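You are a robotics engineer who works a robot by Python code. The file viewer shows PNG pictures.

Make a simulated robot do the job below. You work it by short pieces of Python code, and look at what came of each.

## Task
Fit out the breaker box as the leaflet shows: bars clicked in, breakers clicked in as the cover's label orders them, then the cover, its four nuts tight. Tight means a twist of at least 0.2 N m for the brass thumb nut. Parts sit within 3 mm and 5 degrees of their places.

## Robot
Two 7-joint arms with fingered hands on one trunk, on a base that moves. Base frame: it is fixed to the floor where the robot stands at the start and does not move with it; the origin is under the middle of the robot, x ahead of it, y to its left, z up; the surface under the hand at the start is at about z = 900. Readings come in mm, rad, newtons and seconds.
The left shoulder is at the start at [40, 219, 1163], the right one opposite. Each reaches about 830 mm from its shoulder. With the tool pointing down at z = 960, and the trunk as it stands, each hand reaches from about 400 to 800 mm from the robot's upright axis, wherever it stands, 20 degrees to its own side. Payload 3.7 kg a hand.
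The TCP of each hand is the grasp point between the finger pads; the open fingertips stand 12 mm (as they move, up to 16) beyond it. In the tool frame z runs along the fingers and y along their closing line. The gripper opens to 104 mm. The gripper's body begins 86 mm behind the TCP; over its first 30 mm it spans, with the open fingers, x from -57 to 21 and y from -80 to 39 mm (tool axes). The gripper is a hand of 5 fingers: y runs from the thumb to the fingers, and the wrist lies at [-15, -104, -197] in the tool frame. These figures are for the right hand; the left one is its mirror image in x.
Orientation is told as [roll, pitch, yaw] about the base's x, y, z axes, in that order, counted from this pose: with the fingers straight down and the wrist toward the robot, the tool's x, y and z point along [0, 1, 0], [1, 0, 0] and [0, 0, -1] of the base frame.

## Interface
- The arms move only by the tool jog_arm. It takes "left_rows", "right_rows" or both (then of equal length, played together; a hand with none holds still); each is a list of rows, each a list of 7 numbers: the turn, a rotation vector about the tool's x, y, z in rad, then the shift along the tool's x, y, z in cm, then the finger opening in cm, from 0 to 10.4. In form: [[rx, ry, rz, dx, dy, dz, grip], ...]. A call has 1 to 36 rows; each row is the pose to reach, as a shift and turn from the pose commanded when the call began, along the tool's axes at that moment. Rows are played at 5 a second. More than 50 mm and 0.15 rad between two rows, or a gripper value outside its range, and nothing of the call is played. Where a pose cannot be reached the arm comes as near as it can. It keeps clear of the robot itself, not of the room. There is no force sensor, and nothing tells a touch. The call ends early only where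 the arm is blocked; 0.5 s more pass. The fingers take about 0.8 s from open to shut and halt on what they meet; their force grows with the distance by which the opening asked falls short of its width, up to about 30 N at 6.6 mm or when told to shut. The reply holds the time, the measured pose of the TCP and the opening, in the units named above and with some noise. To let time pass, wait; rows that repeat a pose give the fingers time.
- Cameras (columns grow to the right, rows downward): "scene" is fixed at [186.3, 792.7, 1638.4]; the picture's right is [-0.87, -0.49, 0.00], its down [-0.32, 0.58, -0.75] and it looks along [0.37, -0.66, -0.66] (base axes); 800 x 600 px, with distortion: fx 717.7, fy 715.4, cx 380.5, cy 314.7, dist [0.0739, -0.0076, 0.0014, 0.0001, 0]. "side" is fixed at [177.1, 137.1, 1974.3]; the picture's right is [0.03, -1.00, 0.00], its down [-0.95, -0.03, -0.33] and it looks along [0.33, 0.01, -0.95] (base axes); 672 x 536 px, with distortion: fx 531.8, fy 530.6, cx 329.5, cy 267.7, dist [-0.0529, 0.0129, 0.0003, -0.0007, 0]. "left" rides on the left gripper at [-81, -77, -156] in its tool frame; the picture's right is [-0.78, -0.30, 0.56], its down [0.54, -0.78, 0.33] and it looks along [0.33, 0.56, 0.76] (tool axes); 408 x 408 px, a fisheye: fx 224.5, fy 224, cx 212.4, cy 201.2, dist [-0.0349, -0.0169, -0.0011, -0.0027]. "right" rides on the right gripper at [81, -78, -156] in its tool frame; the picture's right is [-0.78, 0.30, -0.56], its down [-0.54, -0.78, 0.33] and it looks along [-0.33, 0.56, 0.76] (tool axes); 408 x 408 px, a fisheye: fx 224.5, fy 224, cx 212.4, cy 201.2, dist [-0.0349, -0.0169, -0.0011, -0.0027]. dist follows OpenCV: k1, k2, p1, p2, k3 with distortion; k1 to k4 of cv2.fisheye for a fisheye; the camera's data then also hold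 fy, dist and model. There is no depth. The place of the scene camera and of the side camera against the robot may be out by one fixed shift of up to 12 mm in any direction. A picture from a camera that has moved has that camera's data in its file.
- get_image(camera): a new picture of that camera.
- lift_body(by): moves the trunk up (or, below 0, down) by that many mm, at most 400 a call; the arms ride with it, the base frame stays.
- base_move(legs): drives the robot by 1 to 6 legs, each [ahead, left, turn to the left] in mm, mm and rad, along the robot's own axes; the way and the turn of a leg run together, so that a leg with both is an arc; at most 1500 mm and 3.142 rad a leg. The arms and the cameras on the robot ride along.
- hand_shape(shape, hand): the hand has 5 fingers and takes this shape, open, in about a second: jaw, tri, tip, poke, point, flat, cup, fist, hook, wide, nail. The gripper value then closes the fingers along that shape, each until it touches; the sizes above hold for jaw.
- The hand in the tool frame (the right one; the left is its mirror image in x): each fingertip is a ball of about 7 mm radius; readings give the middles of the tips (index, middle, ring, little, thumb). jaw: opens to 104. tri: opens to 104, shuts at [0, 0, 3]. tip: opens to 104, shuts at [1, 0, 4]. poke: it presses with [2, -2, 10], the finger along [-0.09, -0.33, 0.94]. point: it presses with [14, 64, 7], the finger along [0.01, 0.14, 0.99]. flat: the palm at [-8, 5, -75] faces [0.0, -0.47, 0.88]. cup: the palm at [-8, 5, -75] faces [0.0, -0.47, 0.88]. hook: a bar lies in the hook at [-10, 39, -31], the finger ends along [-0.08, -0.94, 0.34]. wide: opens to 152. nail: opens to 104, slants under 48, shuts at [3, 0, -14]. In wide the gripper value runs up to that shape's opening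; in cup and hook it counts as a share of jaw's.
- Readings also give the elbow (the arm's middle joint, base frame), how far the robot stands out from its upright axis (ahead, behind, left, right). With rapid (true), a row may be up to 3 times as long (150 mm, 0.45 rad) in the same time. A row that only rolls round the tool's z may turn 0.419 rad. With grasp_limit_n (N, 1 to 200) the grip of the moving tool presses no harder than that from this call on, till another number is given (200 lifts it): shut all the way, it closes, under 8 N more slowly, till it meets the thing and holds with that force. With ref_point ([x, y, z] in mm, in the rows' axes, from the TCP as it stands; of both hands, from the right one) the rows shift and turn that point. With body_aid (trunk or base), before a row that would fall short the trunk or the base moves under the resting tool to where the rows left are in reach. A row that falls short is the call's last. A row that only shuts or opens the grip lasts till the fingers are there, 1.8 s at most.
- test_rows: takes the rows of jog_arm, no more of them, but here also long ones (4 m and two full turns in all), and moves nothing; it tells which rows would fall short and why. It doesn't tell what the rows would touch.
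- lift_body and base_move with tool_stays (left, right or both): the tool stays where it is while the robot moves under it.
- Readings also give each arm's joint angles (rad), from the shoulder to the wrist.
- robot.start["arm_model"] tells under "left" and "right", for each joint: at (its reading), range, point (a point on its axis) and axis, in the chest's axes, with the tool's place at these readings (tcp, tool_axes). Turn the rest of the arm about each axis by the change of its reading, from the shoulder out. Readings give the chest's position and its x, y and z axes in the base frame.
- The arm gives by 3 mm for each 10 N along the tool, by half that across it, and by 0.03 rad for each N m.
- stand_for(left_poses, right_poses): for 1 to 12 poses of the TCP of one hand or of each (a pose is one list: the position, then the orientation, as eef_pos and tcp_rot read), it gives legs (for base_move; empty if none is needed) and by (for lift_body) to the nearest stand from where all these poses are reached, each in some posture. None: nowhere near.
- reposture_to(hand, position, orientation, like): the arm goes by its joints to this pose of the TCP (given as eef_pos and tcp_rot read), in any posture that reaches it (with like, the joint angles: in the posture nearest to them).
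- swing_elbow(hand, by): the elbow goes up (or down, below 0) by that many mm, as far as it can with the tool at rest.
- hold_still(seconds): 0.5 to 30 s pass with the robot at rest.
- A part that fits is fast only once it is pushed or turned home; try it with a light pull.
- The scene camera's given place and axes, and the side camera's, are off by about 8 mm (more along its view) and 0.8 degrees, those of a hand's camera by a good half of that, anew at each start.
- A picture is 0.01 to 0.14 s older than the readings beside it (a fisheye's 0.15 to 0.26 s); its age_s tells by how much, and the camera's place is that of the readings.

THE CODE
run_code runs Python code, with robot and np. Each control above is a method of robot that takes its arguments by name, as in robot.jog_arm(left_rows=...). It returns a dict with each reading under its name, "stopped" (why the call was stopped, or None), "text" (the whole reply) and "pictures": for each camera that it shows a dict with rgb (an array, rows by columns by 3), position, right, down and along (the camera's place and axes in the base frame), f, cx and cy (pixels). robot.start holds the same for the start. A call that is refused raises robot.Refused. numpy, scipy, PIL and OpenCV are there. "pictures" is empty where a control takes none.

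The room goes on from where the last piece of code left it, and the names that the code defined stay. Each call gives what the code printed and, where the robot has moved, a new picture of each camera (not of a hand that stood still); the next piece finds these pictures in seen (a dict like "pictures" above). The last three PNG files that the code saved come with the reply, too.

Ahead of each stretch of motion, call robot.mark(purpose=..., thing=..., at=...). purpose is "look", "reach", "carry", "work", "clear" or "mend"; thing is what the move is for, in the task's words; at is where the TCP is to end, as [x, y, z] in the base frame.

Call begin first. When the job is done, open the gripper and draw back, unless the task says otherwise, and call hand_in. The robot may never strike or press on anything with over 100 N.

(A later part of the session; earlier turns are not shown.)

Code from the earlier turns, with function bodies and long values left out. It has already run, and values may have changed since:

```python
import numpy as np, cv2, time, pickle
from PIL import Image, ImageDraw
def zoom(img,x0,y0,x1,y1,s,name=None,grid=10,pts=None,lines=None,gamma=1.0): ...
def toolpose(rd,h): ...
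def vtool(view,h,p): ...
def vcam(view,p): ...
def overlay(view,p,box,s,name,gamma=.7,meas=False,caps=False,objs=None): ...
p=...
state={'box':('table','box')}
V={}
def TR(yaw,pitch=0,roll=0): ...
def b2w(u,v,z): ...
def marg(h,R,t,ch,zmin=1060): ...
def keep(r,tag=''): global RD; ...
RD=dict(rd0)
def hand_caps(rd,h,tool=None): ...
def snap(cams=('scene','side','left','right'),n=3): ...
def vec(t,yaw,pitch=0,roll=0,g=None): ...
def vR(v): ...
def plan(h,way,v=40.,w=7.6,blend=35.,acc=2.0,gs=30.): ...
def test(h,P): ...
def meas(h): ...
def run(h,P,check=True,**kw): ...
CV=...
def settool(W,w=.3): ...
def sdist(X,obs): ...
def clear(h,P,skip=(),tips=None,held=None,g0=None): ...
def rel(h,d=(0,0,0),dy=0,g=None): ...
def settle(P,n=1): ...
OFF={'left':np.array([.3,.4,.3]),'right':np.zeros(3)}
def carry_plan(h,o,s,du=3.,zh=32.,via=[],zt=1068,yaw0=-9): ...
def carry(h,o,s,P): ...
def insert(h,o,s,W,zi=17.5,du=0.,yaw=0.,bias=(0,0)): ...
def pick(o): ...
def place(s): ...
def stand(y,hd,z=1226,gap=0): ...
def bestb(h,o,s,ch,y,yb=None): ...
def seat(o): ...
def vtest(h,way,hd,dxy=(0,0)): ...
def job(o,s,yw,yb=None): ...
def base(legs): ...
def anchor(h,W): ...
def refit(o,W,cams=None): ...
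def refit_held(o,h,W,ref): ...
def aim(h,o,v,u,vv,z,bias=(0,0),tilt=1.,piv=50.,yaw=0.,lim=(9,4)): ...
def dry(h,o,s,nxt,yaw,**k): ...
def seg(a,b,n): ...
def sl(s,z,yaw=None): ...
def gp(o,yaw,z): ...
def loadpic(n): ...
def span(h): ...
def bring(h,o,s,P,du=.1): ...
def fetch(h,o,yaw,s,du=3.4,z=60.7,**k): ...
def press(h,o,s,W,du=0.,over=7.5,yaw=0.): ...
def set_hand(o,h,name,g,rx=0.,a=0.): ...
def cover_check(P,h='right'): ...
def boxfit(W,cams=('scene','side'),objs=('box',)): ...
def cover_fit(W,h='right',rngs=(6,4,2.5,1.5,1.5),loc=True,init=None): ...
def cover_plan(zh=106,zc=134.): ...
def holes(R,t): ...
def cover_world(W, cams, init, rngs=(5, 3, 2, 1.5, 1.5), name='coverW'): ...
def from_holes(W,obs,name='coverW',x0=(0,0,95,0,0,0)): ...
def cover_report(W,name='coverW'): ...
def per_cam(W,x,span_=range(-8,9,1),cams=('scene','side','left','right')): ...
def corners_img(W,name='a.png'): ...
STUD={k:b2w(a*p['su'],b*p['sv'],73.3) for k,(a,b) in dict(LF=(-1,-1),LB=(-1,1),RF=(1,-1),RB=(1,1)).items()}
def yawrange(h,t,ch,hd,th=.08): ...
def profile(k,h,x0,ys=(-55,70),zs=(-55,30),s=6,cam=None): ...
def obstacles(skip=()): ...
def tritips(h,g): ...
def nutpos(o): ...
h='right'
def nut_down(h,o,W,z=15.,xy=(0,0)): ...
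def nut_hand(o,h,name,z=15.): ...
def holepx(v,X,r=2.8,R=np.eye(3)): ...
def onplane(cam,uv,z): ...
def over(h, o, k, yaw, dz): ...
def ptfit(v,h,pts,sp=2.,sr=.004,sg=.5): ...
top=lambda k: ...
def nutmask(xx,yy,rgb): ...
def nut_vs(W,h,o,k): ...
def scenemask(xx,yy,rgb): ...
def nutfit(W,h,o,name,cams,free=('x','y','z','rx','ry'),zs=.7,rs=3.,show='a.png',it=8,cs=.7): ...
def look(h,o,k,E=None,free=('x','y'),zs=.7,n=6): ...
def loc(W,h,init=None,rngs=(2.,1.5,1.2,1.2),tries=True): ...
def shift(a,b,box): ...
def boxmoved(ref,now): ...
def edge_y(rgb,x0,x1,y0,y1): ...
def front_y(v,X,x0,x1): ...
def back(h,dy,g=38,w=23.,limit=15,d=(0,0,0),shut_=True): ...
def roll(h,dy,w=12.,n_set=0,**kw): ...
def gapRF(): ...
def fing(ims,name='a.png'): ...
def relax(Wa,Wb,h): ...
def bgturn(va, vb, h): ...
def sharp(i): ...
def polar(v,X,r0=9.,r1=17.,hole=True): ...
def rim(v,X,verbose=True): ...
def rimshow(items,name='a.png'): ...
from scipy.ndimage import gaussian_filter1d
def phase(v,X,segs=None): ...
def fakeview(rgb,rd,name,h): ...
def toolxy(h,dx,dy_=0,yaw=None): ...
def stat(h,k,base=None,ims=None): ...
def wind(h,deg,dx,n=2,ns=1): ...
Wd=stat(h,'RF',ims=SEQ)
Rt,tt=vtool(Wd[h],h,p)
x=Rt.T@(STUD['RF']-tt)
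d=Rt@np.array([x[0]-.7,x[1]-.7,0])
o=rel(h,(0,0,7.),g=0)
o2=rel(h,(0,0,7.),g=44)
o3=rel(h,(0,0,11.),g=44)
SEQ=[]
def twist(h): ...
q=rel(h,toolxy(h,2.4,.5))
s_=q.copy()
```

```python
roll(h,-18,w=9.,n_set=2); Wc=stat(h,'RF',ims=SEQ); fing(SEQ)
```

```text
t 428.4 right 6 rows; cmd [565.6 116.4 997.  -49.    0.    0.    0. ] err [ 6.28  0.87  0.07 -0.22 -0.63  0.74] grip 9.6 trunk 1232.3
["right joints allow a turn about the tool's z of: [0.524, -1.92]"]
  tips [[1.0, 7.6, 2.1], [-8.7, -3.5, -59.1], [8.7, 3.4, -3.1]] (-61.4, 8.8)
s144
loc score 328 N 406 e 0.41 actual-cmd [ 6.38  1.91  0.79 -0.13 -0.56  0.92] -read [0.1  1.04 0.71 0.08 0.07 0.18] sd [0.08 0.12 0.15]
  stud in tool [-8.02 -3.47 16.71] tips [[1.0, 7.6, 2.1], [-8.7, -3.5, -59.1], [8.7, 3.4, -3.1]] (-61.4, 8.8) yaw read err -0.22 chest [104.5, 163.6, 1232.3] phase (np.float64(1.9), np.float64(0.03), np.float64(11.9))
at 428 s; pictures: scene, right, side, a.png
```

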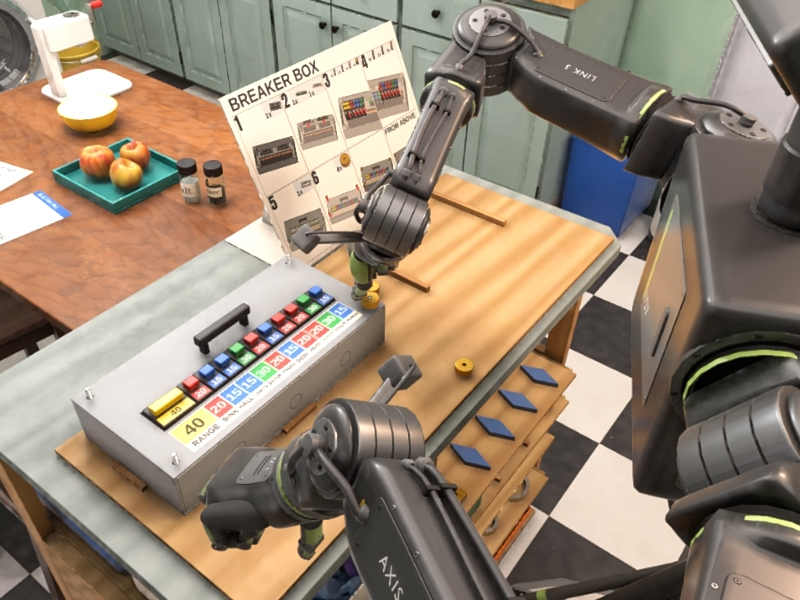

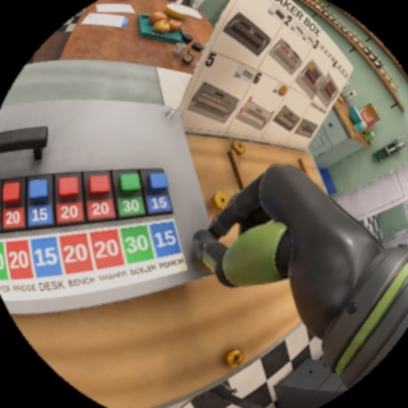

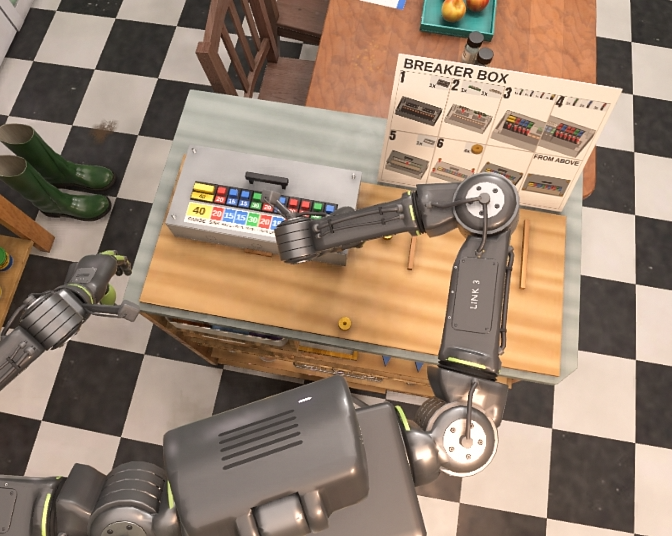

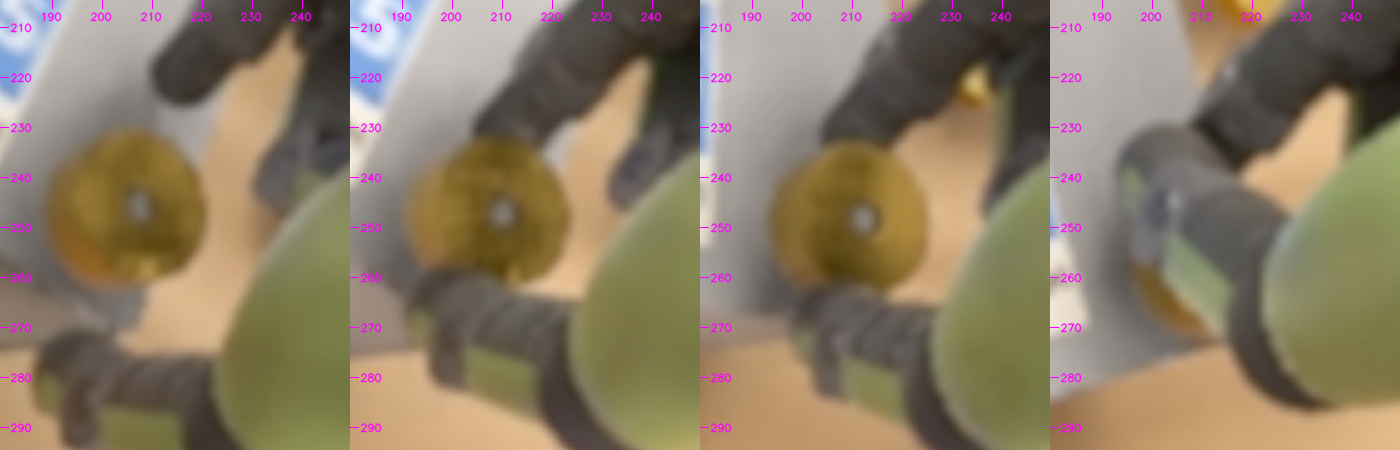

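```python
d=toolxy(h,13,2)
robot.mark(purpose='mend',thing='brass thumb nut',at=[float(x) for x in (STUD['RF']+[0,0,33]).round()])
q1=rel(h,d*.6+[0,0,1]); q2=rel(h,d+[0,0,6]); q3=rel(h,d+[0,0,17]); q4=rel(h,d*.5+[0,0,19],g=44); q5=rel(h,[0,0,19],g=44)
run(h,[q1,q2,q3,q4,q5,q5,q5],check=False); print(RD[h+'_fingertips'])
Wn=snap(('scene','side',h),n=8); settool(Wn); boxmoved('s113',Wn['scene']); print(shift(V['s113side']['rgb'],Wn['side']['rgb'],(165,180,255,235)))
E=loc(Wn,h); print(phase(Wn[h],STUD['RF']+[0,0,15.2])); rimshow([(Wd[h],STUD['RF']+[0,0,15.2]),(V['s141right'],STUD['RF']+[0,0,15.2]),(Wn[h],STUD['RF']+[0,0,15.2])])
```

```text
t 430.0 right 7 rows; cmd [ 565.6  116.4 1016.   -49.     0.     0.    44. ] err [ 0.08  1.97 -2.83  0.3  -0.17 -0.06] grip 43.9 trunk 1231.1
["right joints allow a turn about the tool's z of: [0.698, -1.92]"]
[[0.4, 29.0, 4.5], [-9.0, -3.9, -47.0], [-24.5, -6.8, -56.0], [-37.4, -7.9, -62.4], [0.5, -30.2, 3.2]]
s145
left brk [0.09 0.02]; right brk [0.37 0.13]; LB corner [ 0.24 -0.13]; n1 [-0.04 -0.02]; 
[-0.03  0.05]
loc score 295 N 376 e 0.44 actual-cmd [-0.08  1.77 -1.09  0.29 -0.24  0.15] -read [-0.16 -0.2   1.73 -0.01 -0.06  0.2 ] sd [0.1  0.14 0.17]
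(np.float64(13.4), np.float64(0.08), np.float64(2.7))
at 430 s; pictures: scene, right, side, a.png
```

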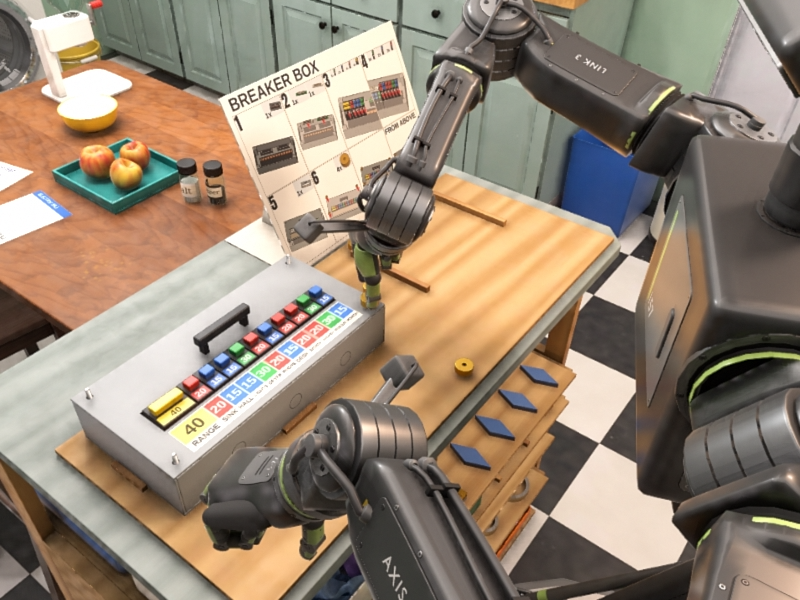

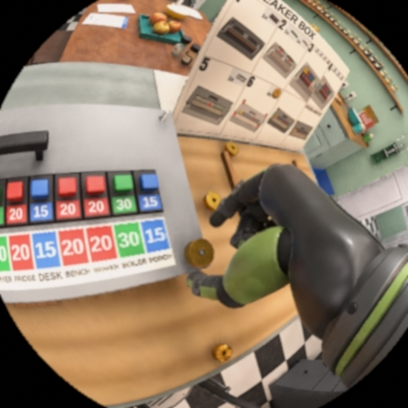

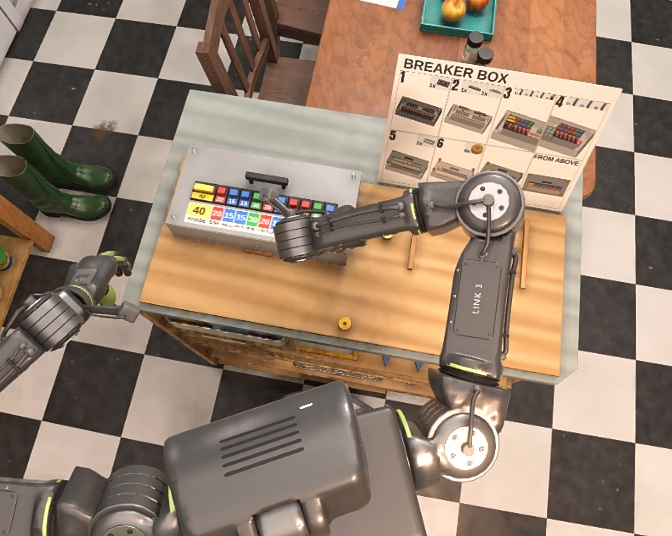

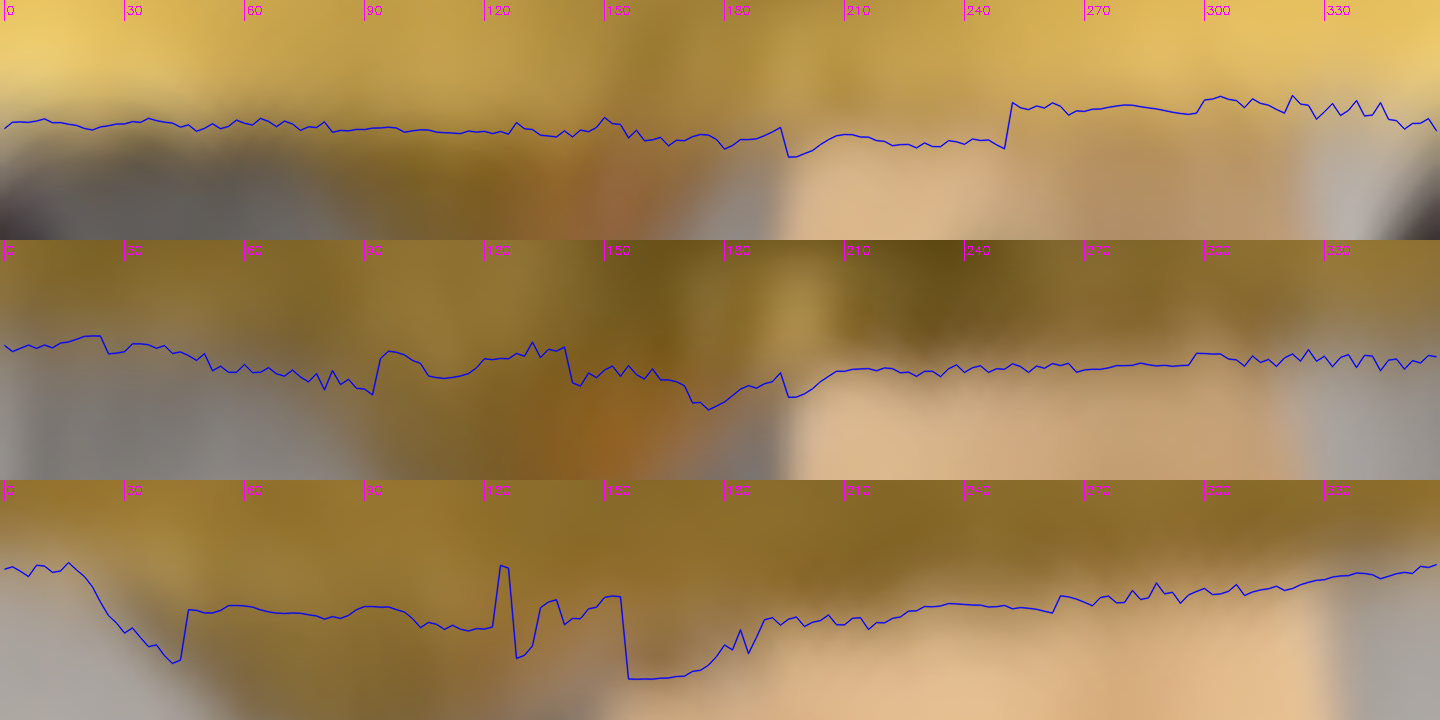

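```python
from scipy.ndimage import uniform_filter1d
def phase2(v,X,ret=False):
    X=np.array(X,float)
    if 'cam0' not in v:
        pass
    a,r,im=polar(v,X,9.,17.); im=np.sqrt(np.maximum(im,1))
    Ib=uniform_filter1d(im,15,axis=0,mode='wrap'); D=im-Ib; G=np.gradient(gaussian_filter1d(Ib,2,axis=1),r,axis=1)
    gm=np.linalg.norm(G,axis=2)*np.exp(-.5*((r-13)/1.6)**2); rc=r[gm.argmax(1)]; d=np.zeros(len(a)); w=np.zeros(len(a))
    for i in range(len(a)):
        m=np.abs(r-rc[i])<2.3; n=m.sum(); u=(r[m]-rc[i])/2.3; g=G[i,m]; y=D[i,m]
        B=np.stack([np.ones(n),np.tanh(u*2.2)],1); Pj=np.eye(n)-B@np.linalg.pinv(B); g2=Pj@g; y2=Pj@y
        gg=(g2**2).sum(); d[i]=-(g2*y2).sum()/gg; res=((y2+d[i]*g2)**2).sum()
        lev=(B@np.linalg.pinv(B)@y); w[i]=gg/(gg*.05**2+res*3+.05*(lev**2).sum()+.02)
    A=np.stack([np.cos(12*a),np.sin(12*a)],1); ww=w.copy()
    for it in range(6):
        c=np.linalg.solve(A.T@(A*ww[:,None]),A.T@(d*ww)); e=(d-A@c)*np.sqrt(w); ww=w/(1+(e/(1.5*np.median(np.abs(e))+1e-6))**2)
    am=np.hypot(*c); sd=np.sqrt(((d-A@c)**2*ww).sum()/ww.sum()*2*4/(ww.sum()**2/(ww**2).sum()))
    return float(round(np.degrees(np.arctan2(c[1],c[0]))/12%30,1)),float(round(am,2)),float(round(np.degrees(sd/am)/12,1))
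for k in range(130,146):
    if 's%dright'%k in V: print(k,phase2(V['s%dright'%k],STUD['RF']+[0,0,15.2]),phase(V['s%dright'%k],STUD['RF']+[0,0,15.2])[0])
print('n4',[phase2(V[k],nutpos('n4')+[0,0,15.1]) for k in('s115right','s116right')])
print('n2',[phase2(V[k],nutpos('n2')+[0,0,15.1]) for k in('s118right','s119right','s121right','s123right','s125right','s129right')])
for k in(130,131,133,134,145): print(k,phase2(V['s%dscene'%k],STUD['RF']+[0,0,15.2]))
```

```text
130 (18.4, 0.17, 0.9) 19.4
131 (20.9, 0.16, 0.7) 21.3
132 (21.6, 0.16, 1.2) 22.2
133 (22.2, 0.09, 2.3) 22.2
134 (20.8, 0.11, 0.6) 20.3
135 (20.5, 0.07, 2.8) 20.8
136 (8.5, 0.04, 3.9) 12.3
137 (25.8, 0.07, 2.4) 21.5
138 (20.0, 0.13, 0.9) 21.7
139 (20.2, 0.09, 1.9) 18.6
140 (20.7, 0.09, 2.1) 16.4
141 (18.5, 0.06, 2.0) 18.8
142 (16.2, 0.11, 1.5) 15.3
143 (5.1, 0.01, 17.7) 13.3
144 (20.8, 0.15, 2.2) 1.9
145 (10.6, 0.08, 1.3) 13.4
n4 [(23.8, 0.17, 0.4), (23.2, 0.15, 0.4)]
n2 [(1.8, 0.13, 0.5), (0.8, 0.1, 0.5), (0.8, 0.11, 0.6), (0.8, 0.14, 0.6), (0.4, 0.1, 0.5), (1.0, 0.1, 0.7)]
130 (18.3, 0.14, 1.2)
131 (19.2, 0.17, 1.1)
133 (22.3, 0.21, 1.3)
134 (17.5, 0.15, 1.3)
145 (15.3, 0.19, 2.1)
at 430 s; pictures: none, as the robot has not moved
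```

```python
def tiptips(h,g):
    s=1 if h=='right' else -1
    return np.array([[0,g/2+7.,4.2],[-9*s,-3.9,-47],[-25*s,-6.8,-56],[-37*s,-8,-62.],[0,-g/2-8.5,3.]])
PIN=np.array([0,-.8,3.6])
def lean(k,yaw,roll,g=44,zp=10.8,back=0.):
    R=TR(yaw,0,roll); t=STUD[k]+[0,0,zp]-R@(PIN+[0,0,back]); return vec(t,yaw,0,roll,g)
def mincl(h,q,tips,skip=()):
    obs=obstacles(skip); rd=dict(RD); rd[h+'_fingertips']=tips; Cp=hand_caps(rd,h,(vR(q),q[:3]))[:21]
    names=['fore','wrist','palm','palm','palm','cam']+[f+s for f in('idx','mid','ring','lit','thumb') for s in'123']; X=[];r=[];nm=[]
    for n,(a,b,ra) in list(zip(names,Cp))[1:]:
        for s in np.linspace(0,1,5):
            if n in('idx3','thumb3') and s>.4: continue
            X.append(a+(b-a)*s); r.append(abs(ra)-1.5); nm.append(n)
    d,who=sdist(np.array(X),obs); d=d-np.array(r)
    d2=np.where(np.isin(nm,['idx3','thumb3','idx2']),d+8,d); j=d2.argmin(); return d[j],nm[j]+'-'+who[j]
ch=(np.array(RD['chest axes']).T,np.array([100.,162.5,1231.]))
state['n3']=('table','n3S'); p.update({'n3S.x':STUD['RF'][0],'n3S.y':STUD['RF'][1],'n3S.z':STUD['RF'][2]-p['z0'],'n3S.a':0.})
for k in('RF','RB'):
    for roll_ in(55,-55):
        out=[]
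        for yaw in range(-120,241,20):
            q=lean(k,yaw,roll_); m=marg('right',vR(q),q[:3],ch,zmin=1030); c,w=mincl('right',q,tiptips('right',44),skip=('n3',))
            if m.max()>.05: out.append('%d: m %.1f/%.1f %s %.0f'%(yaw,m[0],m[1],w,c))
        print(k,roll_,' | '.join(out))
```

```text
RF 55 -120: m 0.2/0.2 thumb2-cover 15 | -100: m 0.2/0.2 thumb2-cover 15 | -80: m 0.2/0.2 thumb2-cover 19 | -60: m 0.1/0.1 thumb2-cover 23 | -40: m 0.1/-0.1 idx3-cover 15 | -20: m 0.1/0.0 idx3-cover 12 | 0: m 0.3/0.3 thumb2-cover 20 | 20: m 0.5/0.5 ring2-cover 14 | 40: m 0.8/0.4 lit1-cover 0 | 60: m 0.7/0.5 lit1-cover -4 | 80: m 0.5/0.6 lit1-B4 -11 | 100: m 0.2/0.2 lit1-G2 -8 | 220: m 0.1/0.1 thumb2-cover 15 | 240: m 0.2/0.2 thumb2-cover 15
RF -55 -40: m 0.1/0.1 thumb2-cover 14 | -20: m 0.2/0.2 idx1-B4 14 | 0: m 0.2/0.2 idx2-B4 9 | 20: m 0.2/0.2 idx3-cover 10 | 40: m 0.3/0.3 idx3-cover 10 | 60: m 0.1/0.0 idx3-cover 10 | 80: m 0.1/-0.2 idx3-cover 10 | 100: m 0.1/0.1 idx3-cover 12 | 120: m 0.3/0.3 thumb2-cover 23 | 140: m 0.5/0.5 thumb2-cover 20 | 160: m 0.6/0.8 thumb2-cover 16 | 180: m 0.3/0.6 thumb2-cover 14 | 200: m 0.0/0.3 thumb2-cover 14
RB 55 -120: m 0.2/0.2 lit1-cover -4 | -100: m 0.2/0.2 lit2-cover -2 | -80: m 0.3/0.3 lit2-cover 6 | -60: m 0.4/0.2 thumb2-cover 15 | -40: m 0.5/-0.1 thumb2-cover 15 | -20: m 0.7/0.2 thumb2-cover 15 | 0: m 0.9/0.9 thumb2-cover 16 | 20: m 1.0/0.4 palm-leaflet 3 | 40: m 0.3/0.3 palm-leaflet -15 | 240: m 0.2/0.2 lit1-cover -4
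RB -55 -20: m 0.2/0.2 cam-cover -12 | 0: m 0.3/0.3 cam-G1 14 | 20: m 0.4/0.4 thumb2-cover 14 | 40: m 0.6/0.3 thumb2-cover 14 | 60: m 0.6/-0.0 thumb2-cover 15 | 80: m 0.6/0.2 idx3-cover 10 | 100: m 0.7/0.7 idx3-cover 10 | 120: m 0.9/0.9 idx3-cover 10 | 140: m 0.6/1.0 idx3-cover 10 | 160: m 0.2/0.2 cam-leaflet 15
at 430 s; pictures: none, as the robot has not moved
```

```python
o_=[p['box.x'],p['box.y'],p['box.a']]
def upd_box(Wn,ref='s113'):
    # rigid shift of the box from picture shifts of patches in the scene camera, against the reference picture
    v0=V[ref+'scene']; cam=vcam(v0,p); A=[];b=[]; c0=np.array(BOX0[:2])
    for bx in[(140,385,200,450),(200,345,260,410),(255,310,300,375),(292,284,335,335),(195,300,252,355)]:
        s_=shift(v0['rgb'],Wn['scene']['rgb'],bx); c=np.array([(bx[0]+bx[2])/2,(bx[1]+bx[3])/2]); X0=onplane(cam,c,985.); X1=onplane(cam,c+s_,985.); r=X0[:2]-c0
        A+=[[1,0,-r[1]],[0,1,r[0]]]; b+=list((X1-X0)[:2])
    x=np.linalg.lstsq(np.array(A),np.array(b),rcond=None)[0]; print('box shift',x[:2].round(2),'turn %.3f deg'%np.degrees(x[2]),'res',(np.array(A)@x-b).round(2))
    return x
BOX0=list(o_)
def setbox(x):
    p['box.x'],p['box.y'],p['box.a']=np.array(BOX0)+x
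    for k,(a,b) in dict(LF=(-1,-1),LB=(-1,1),RF=(1,-1),RB=(1,1)).items(): STUD[k][:2]=b2w(a*p['su'],b*p['sv'],0)[:2]
    print({k:v.round(2) for k,v in STUD.items()})
setbox(upd_box(Wn))
p.update({'n3S.x':STUD['RF'][0],'n3S.y':STUD['RF'][1]})
OFF[h]=np.array([-.8,.5,-.8])
q=lean('RF',26,55); q[:3]-=OFF[h]; qh=q.copy(); qh[2]+=20
P=settle(plan(h,[vec(qh[:3]+[0,0,10],-10,0,28),qh],w=8.2,blend=5),2)
clear(h,np.vstack([P,q]),tips=tiptips(h,44),g0=44); q2=lean('RF',-8,55); print(test(h,np.vstack([P,q,(q+q2)/2,q2])))
```

```text
box shift [-0.39 -0.19] turn -0.155 deg res [ 0.06 -0.17  0.07 -0.06 -0.02 -0.07 -0.06 -0.03 -0.05  0.34]
{'LF': array([619.08, 459.08, 980.95]), 'LB': array([775.28, 433.63, 980.95]), 'RF': array([563.16, 115.87, 980.95]), 'RB': array([719.35,  90.42, 980.95])}
clear(17 rows): idx3-cover 4.1@16, thumb3-cover 6.4@16, ring1-cover 10.8@16, ring2-cover 11.1@16, ring3-cover 11.4@16, thumb3-n3 11.5@16, idx2-B4 13.2@16, idx3-B4 13.5@16
every row is in reach
at 430 s; pictures: scene, side
```

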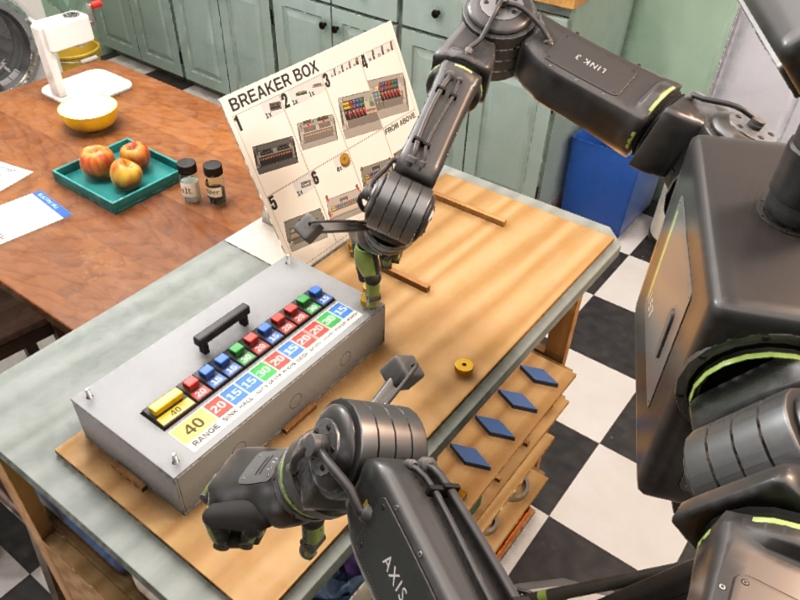

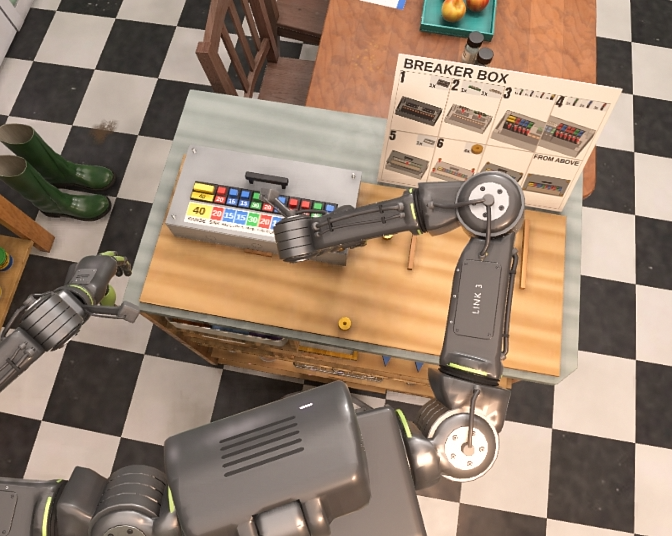

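```python
robot.mark(purpose='reach',thing='brass thumb nut',at=[float(x) for x in q[:3].round()])
run(h,P); print(RD[h+'_fingertips'],RD[h+'_joint angles'],RD[h+'_elbow'])
W=snap(('scene','side',h),n=6); settool(W); E=loc(W,h)
def pinvs(W,h,k):
    Rt,tt=vtool(W[h],h,p); d=tt+Rt@PIN-STUD[k]; print('pinch point - stud foot',d.round(2)); return d
d=pinvs(W,h,'RF'); overlay(W[h],p,(130,180,270,320),6,'a.png'); zoom(W['scene']['rgb'],320,210,460,330,7,'b.png',gamma=.7)
```

```text
t 434.1 right 16 rows; cmd [ 566.   113.1 1014.6   26.     0.    55.    44. ] err [ 0.83 -0.17 -2.31 -0.1   0.06 -0.28] grip 44.0 trunk 1230.2
["right joints allow a turn about the tool's z of: [0.0, 0.0]"]
[[0.4, 29.0, 4.5], [-9.0, -3.9, -47.0], [-25.1, -7.5, -55.0], [-37.0, -8.1, -62.1], [0.5, -30.2, 3.2]] [1.37, 1.269, -1.728, 1.951, 2.34, -0.34, 0.086] [366.8, -303.1, 1207.8]
s146
loc score 119 N 159 e 0.50 actual-cmd [ 0.14 -2.36 -2.26 -0.32  0.19 -0.35] -read [-0.69 -2.19  0.05 -0.21  0.13 -0.06] sd [0.36 0.23 0.27]
pinch point - stud foot [ 0.95 -2.86 29.33]
at 434 s; pictures: scene, right, side, a.png, b.png
```

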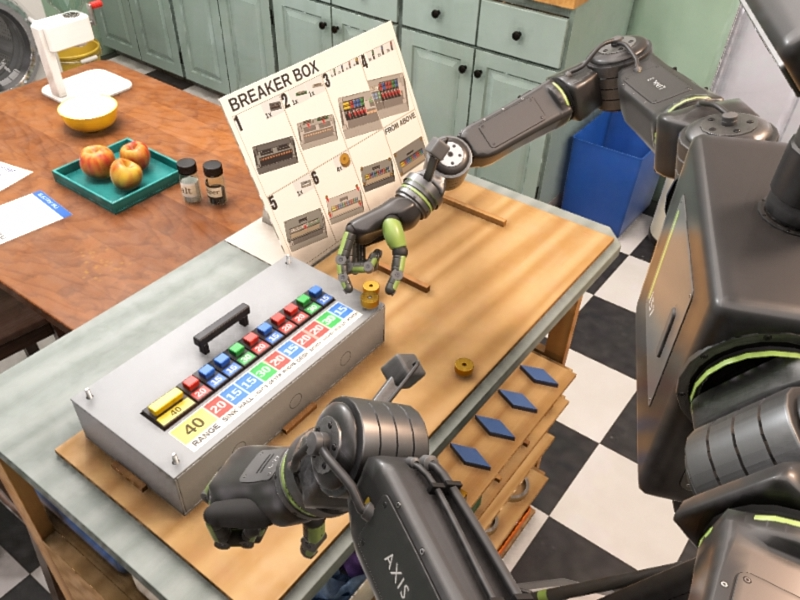

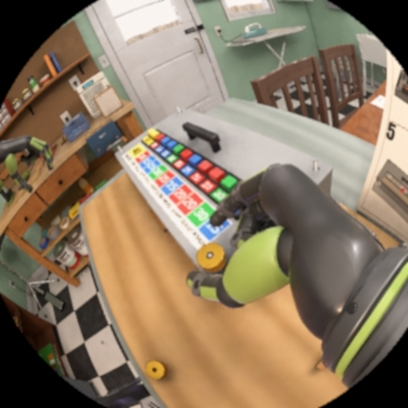

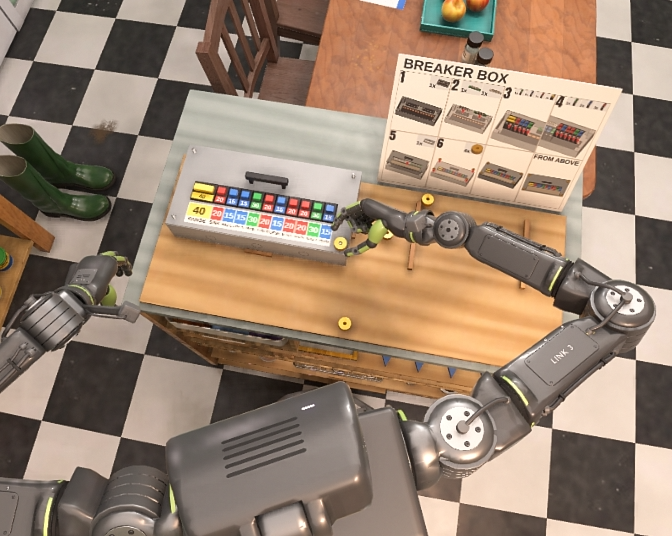

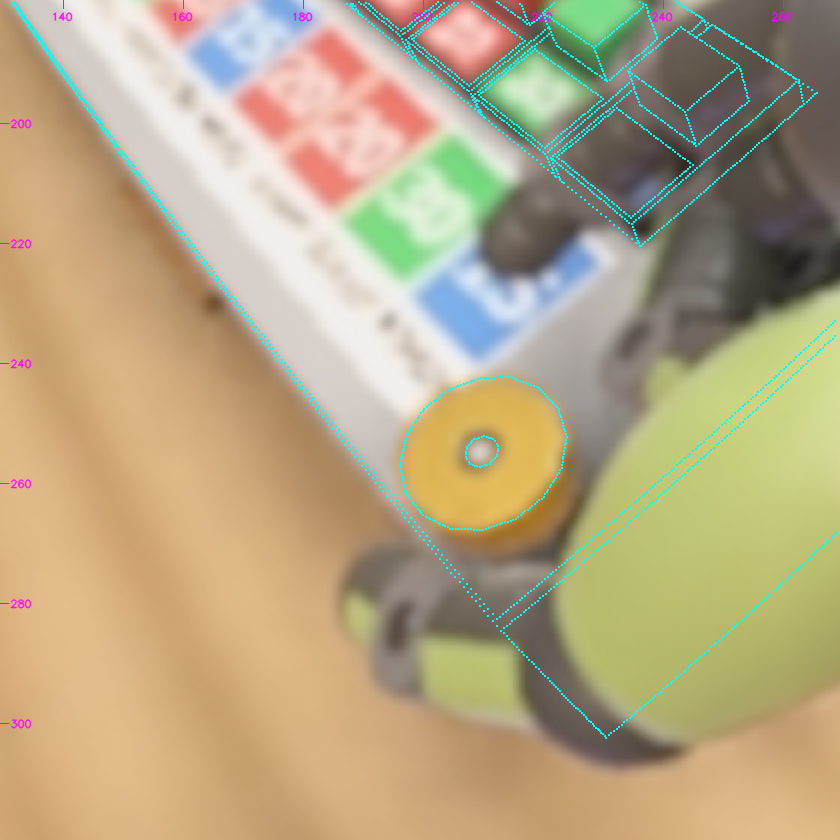

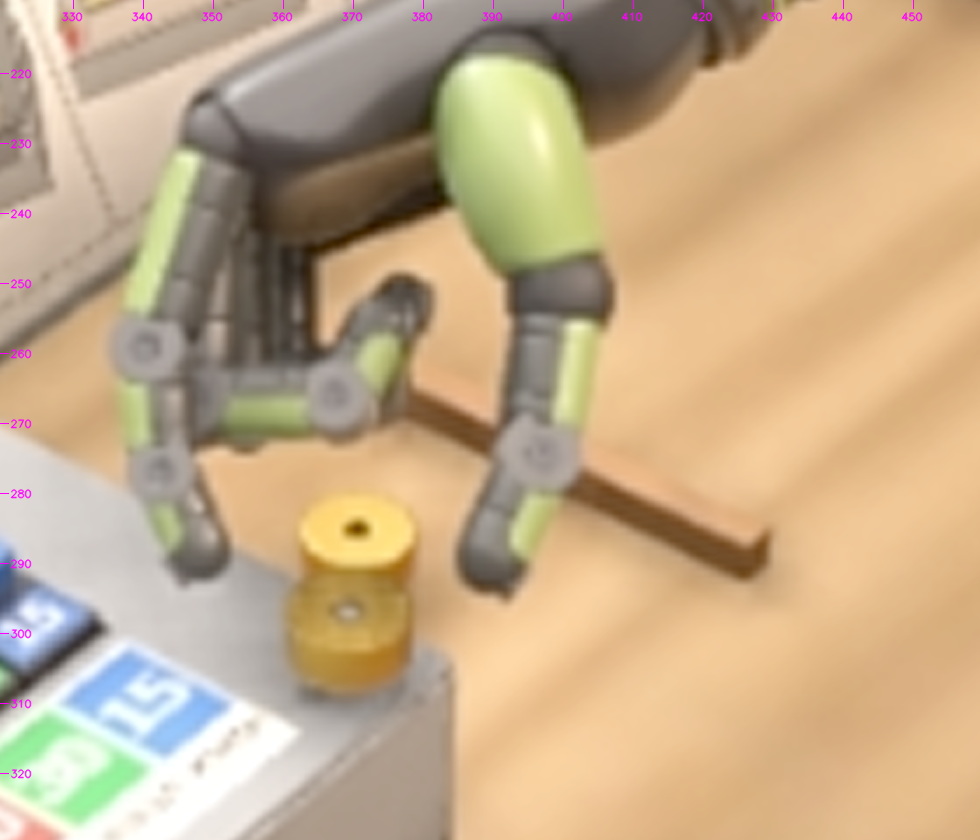

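```python
tp=np.array(RD[h+'_fingertips'])[[0,4]]; ims=[]
for c,s_ in(('scene',12),('side',18)):
    cam=vcam(W[c],p); Rt,tt=vtool(W[h],h,p); Rr,tr=toolpose(RD,h); A=cam.proj(tt+tp@Rt.T); B=cam.proj(tr+tp@Rr.T); print(c,A.round(1),B.round(1))
    m=A.mean(0); w=420//s_; ring=lambda c_,r:c_+r*np.stack([np.cos(np.linspace(0,6.283,25)),np.sin(np.linspace(0,6.283,25))],1); rp=7/np.linalg.norm(tt-cam.pos)*cam.fx
    ims.append(zoom(W[c]['rgb'],int(m[0])-w,int(m[1])-w,int(m[0])+w,int(m[1])+w,s_,None,gamma=.7,lines=[(ring(a,rp),(0,255,255)) for a in A]+[(ring(b,rp),(255,0,0)) for b in B])[:820])
Image.fromarray(np.hstack(ims)).save('a.png'); print(phase2(W[h],STUD['RF']+[0,0,15.2]))
```

```text
scene [[348.6 287.3]
 [390.9 288.1]] [[347.3 288. ]
 [389.7 288.8]]
side [[334.8 227.2]
 [347.9 252.3]] [[333.6 226.9]
 [346.9 251.9]]
(13.5, 0.12, 0.9)
at 434 s; pictures: a.png
```

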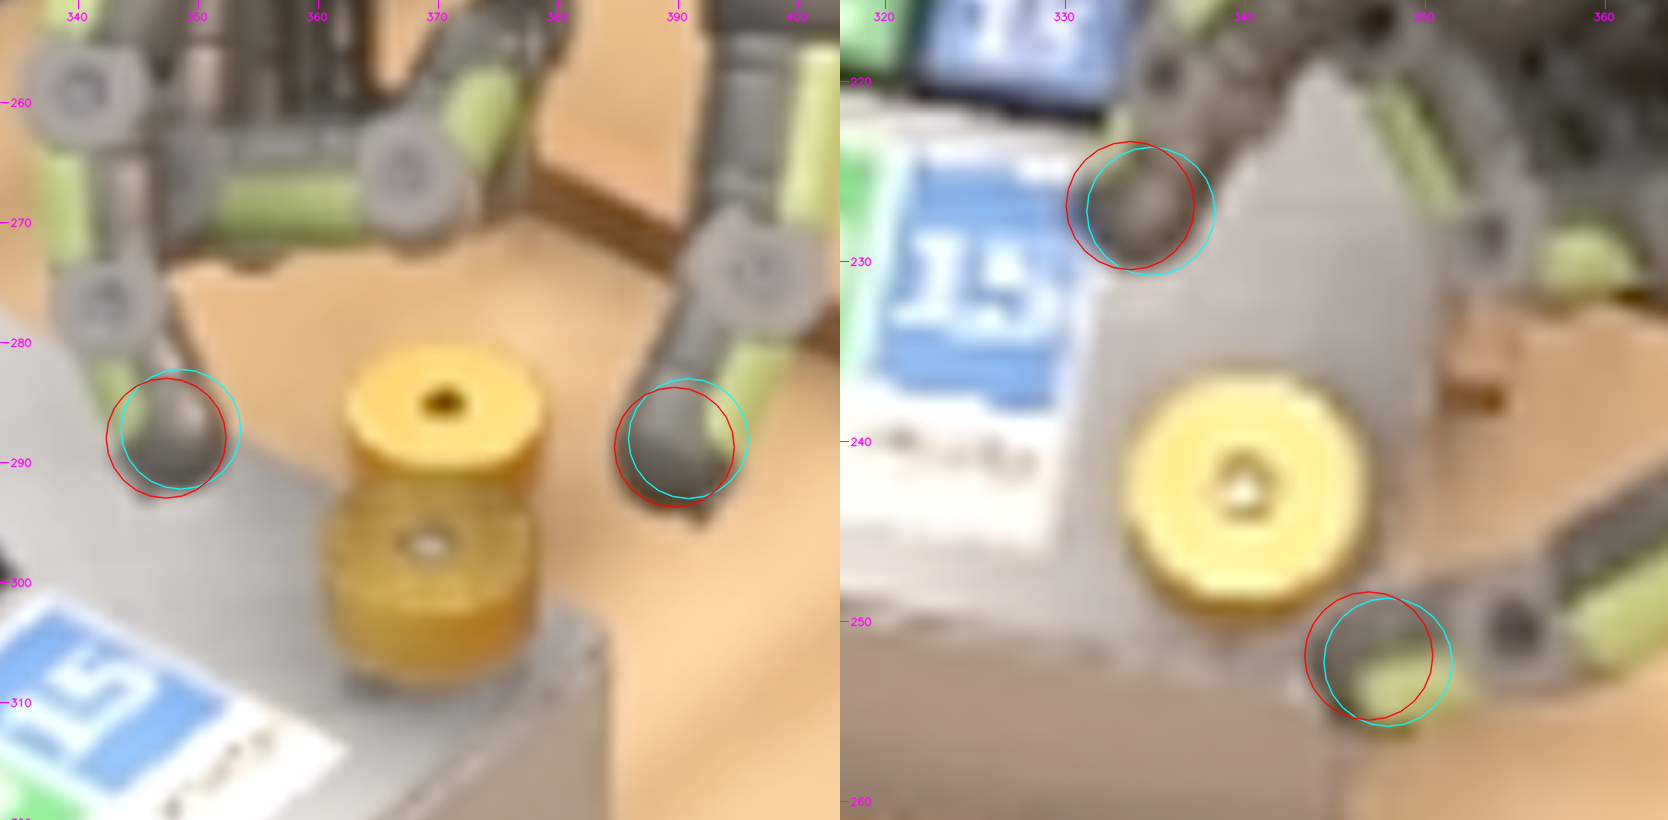

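```python
def swing(h,deg,c=None):
    c=CV[h].copy() if c is None else c; pin=c[:3]+vR(c)@PIN; q=c.copy(); q[3]-=deg; q[:3]=pin-vR(q)@PIN; return q
def stat2(h,k,ims=None,cams=None):
    W=snap(('scene',h) if cams is None else cams,n=6); settool(W); E=loc(W,h); d=pinvs(W,h,k)
    print('  tips',[RD[h+'_fingertips'][i] for i in(0,4)],'read err',(meas(h)-CV[h])[:6].round(2),'chest',RD['chest position'],'phase',phase2(W[h],STUD[k]+[0,0,15.2]))
    if ims is not None:
        c=np.round(vcam(W['scene'],p).proj(STUD[k]+[0,0,12])).astype(int); a=zoom(W[h]['rgb'],178,208,248,278,5,None,gamma=.7); b=zoom(W['scene']['rgb'],c[0]-25,c[1]-25,c[0]+25,c[1]+25,7,None,gamma=.7)
        ims.append(np.vstack([a,b])); Image.fromarray(np.hstack(ims[-5:])).save('a.png')
    return W
q=rel(h,(-1.4,1.2,-19.6)); s_=q.copy(); s_[6]=0
P=plan(h,[rel(h,(-1.4,1.2,-8)),q],v=10,blend=2)
run(h,np.vstack([P,q,s_,s_,s_]),check=False,grasp_limit_n=200); SEQ=[]; Wa=stat2(h,'RF',SEQ)
robot.mark(purpose='work',thing='brass thumb nut',at=[float(x) for x in CV[h][:3].round()])
run(h,[swing(h,4),swing(h,8),swing(h,8),swing(h,8)],check=False); Wb=stat2(h,'RF',SEQ)
```

```text
t 437.5 right 9 rows; cmd [564.6 114.3 995.   26.    0.   55.    0. ] err [-1.97 -0.47 -0.91 -0.05  0.06 -0.28] grip 16.6 trunk 1230.2
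["right joints allow a turn about the tool's z of: [0.0, -2.967]"]
s147
loc score 121 N 162 e 0.50 actual-cmd [-0.49 -1.39 -0.98 -0.05  0.24 -0.39] -read [ 1.48 -0.92 -0.07 -0.01  0.18 -0.11] sd [0.3  0.2  0.23]
pinch point - stud foot [-1.09 -0.7  11.  ]
  tips [[0.1, 16.3, 3.7], [-1.1, -17.1, 1.8]] read err [-1.97 -0.47 -0.91 -0.05  0.06 -0.28] chest [97.9, 161.2, 1230.2] phase (14.7, 0.21, 0.7)
t 438.8 right 4 rows; cmd [564.2 114.  995.   18.    0.   55.    0. ] err [-1.83 -0.51  0.09  0.33  0.29 -0.23] grip 16.2 trunk 1230.1
["right joints allow a turn about the tool's z of: [0.0, 0.0]"]
s148
loc score 121 N 162 e 0.50 actual-cmd [-1.67 -1.26 -0.38  0.35  0.38 -0.36] -read [ 0.17 -0.75 -0.47  0.02  0.09 -0.14] sd [0.27 0.18 0.22]
pinch point - stud foot [-2.29 -0.58 11.61]
  tips [[1.6, 17.1, 4.1], [-2.3, -17.5, 2.1]] read err [-1.83 -0.51  0.09  0.33  0.29 -0.23] chest [97.6, 161.1, 1230.1] phase (11.8, 0.12, 0.9)
at 439 s; pictures: scene, right, side, a.png
```

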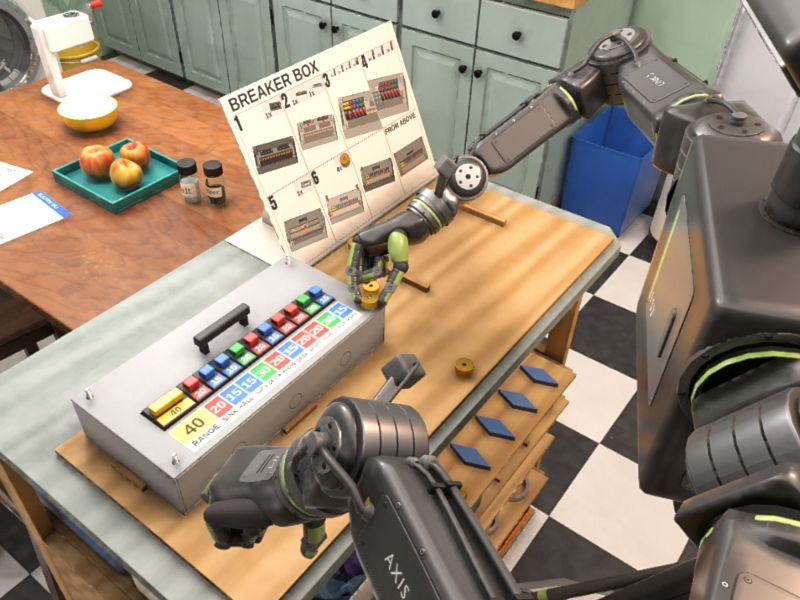

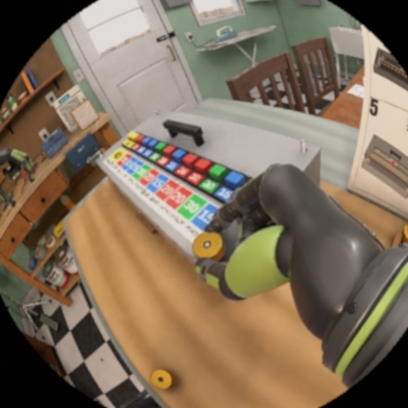

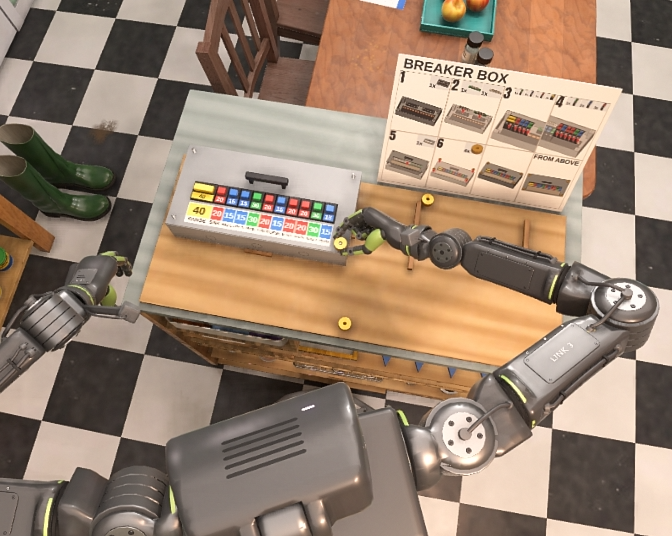

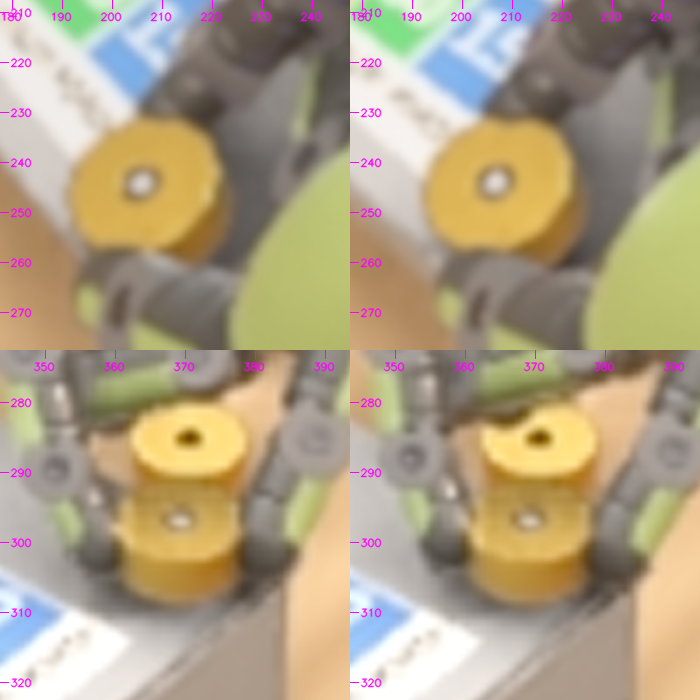

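```python
run(h,[swing(h,4),swing(h,8),swing(h,8),swing(h,8)],check=False); Wc=stat2(h,'RF',SEQ)
```

```text
t 439.9 right 4 rows; cmd [563.9 113.8 995.   10.    0.   55.    0. ] err [-2.76 -0.9  -0.11  0.77  0.34 -0.11] grip 15.8 trunk 1229.0
["right joints allow a turn about the tool's z of: [0.0, 0.0]"]
s149
loc score 128 N 166 e 0.46 actual-cmd [-2.4  -1.27 -0.26  1.    0.27 -0.23] -read [ 0.36 -0.36 -0.15  0.23 -0.07 -0.12] sd [0.25 0.18 0.21]
pinch point - stud foot [-3.06 -0.6  11.73]
  tips [[1.4, 17.3, 5.1], [-4.0, -15.7, 2.3]] read err [-2.76 -0.9  -0.11  0.77  0.34 -0.11] chest [97.5, 161.2, 1229.0] phase (9.5, 0.12, 0.8)
at 440 s; pictures: scene, right, side, a.png
```

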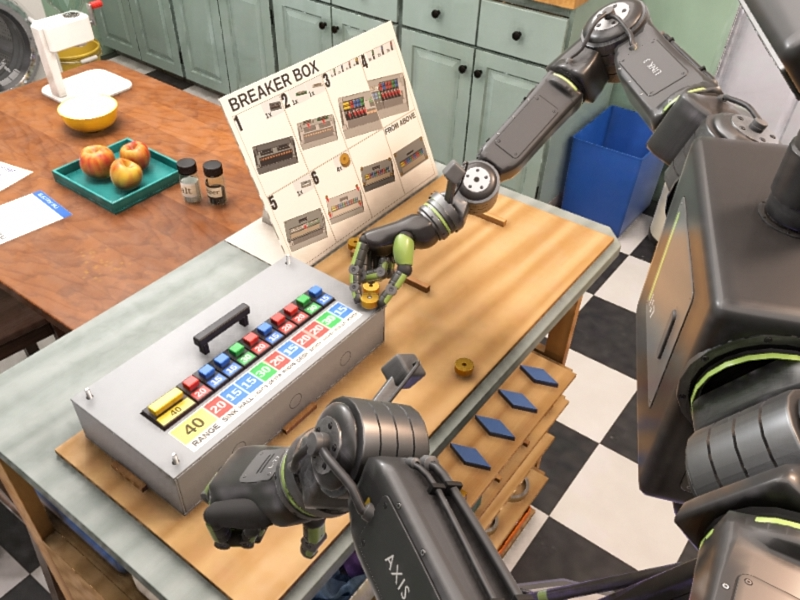

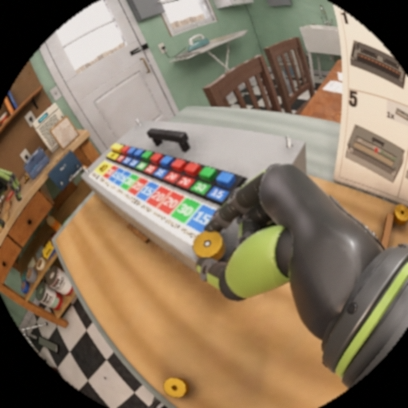

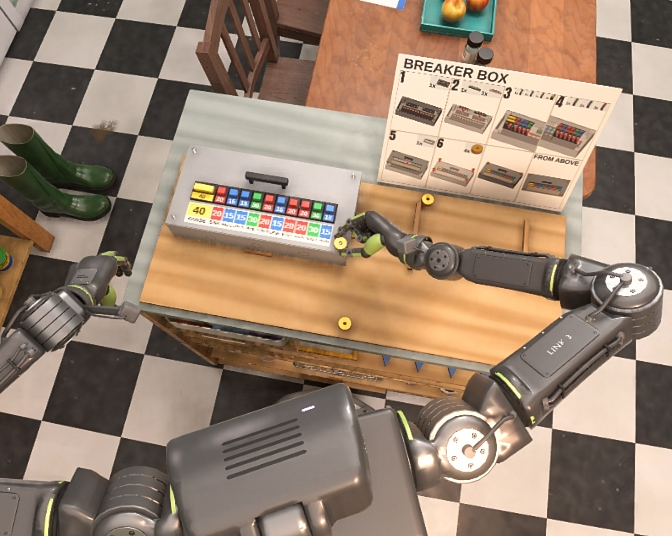

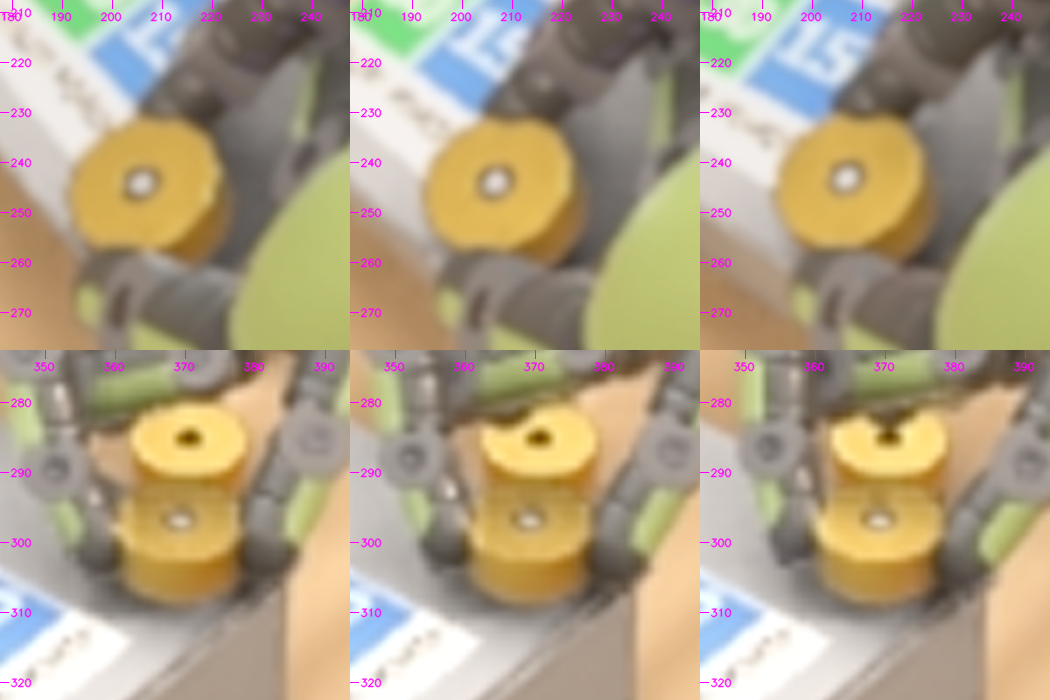

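```python
robot.mark(purpose='clear',thing='brass thumb nut',at=[float(x) for x in (CV[h][:3]+[0,0,40]).round()])
o=rel(h,g=40); run(h,[o,o],check=False); Wd=stat2(h,'RF',SEQ); relax(Wc,Wd,h); bgturn(Wc[h],Wd[h],h)
boxmoved('s113',Wd['scene'])
```

```text
t 441.4 right 2 rows; cmd [563.9 113.8 995.   10.    0.   55.   40. ] err [-0.76 -0.5  -1.21 -0.03  0.29 -0.05] grip 42.2 trunk 1228.6
["right joints allow a turn about the tool's z of: [0.0, 0.0]"]
s150
loc score 129 N 168 e 0.46 actual-cmd [-0.74 -1.74 -0.86 -0.07  0.22 -0.23] -read [ 0.02 -1.23  0.35 -0.04 -0.07 -0.18] sd [0.25 0.17 0.21]
pinch point - stud foot [-1.34 -1.04 11.14]
  tips [[0.2, 26.1, 4.1], [0.4, -28.9, 2.7]] read err [-0.76 -0.5  -1.21 -0.03  0.29 -0.05] chest [99.1, 160.2, 1228.6] phase (10.2, 0.13, 0.5)
loaded - free: shift [-1.66  0.47  0.59] turn deg [-0.01  0.05  1.07] -> torque about z 0.62 Nm
tracked 521 (far 288), med res 0.17 px: loaded - free: shift [-1.75  0.69  0.37] turn deg [-0.01 -0.02  1.06] -> 0.61 Nm
left brk [0.05 0.03]; right brk [0.29 0.11]; LB corner [ 0.15 -0.27]; n1 [-0.45 -0.98];
at 441 s; pictures: scene, right, side, a.png
```

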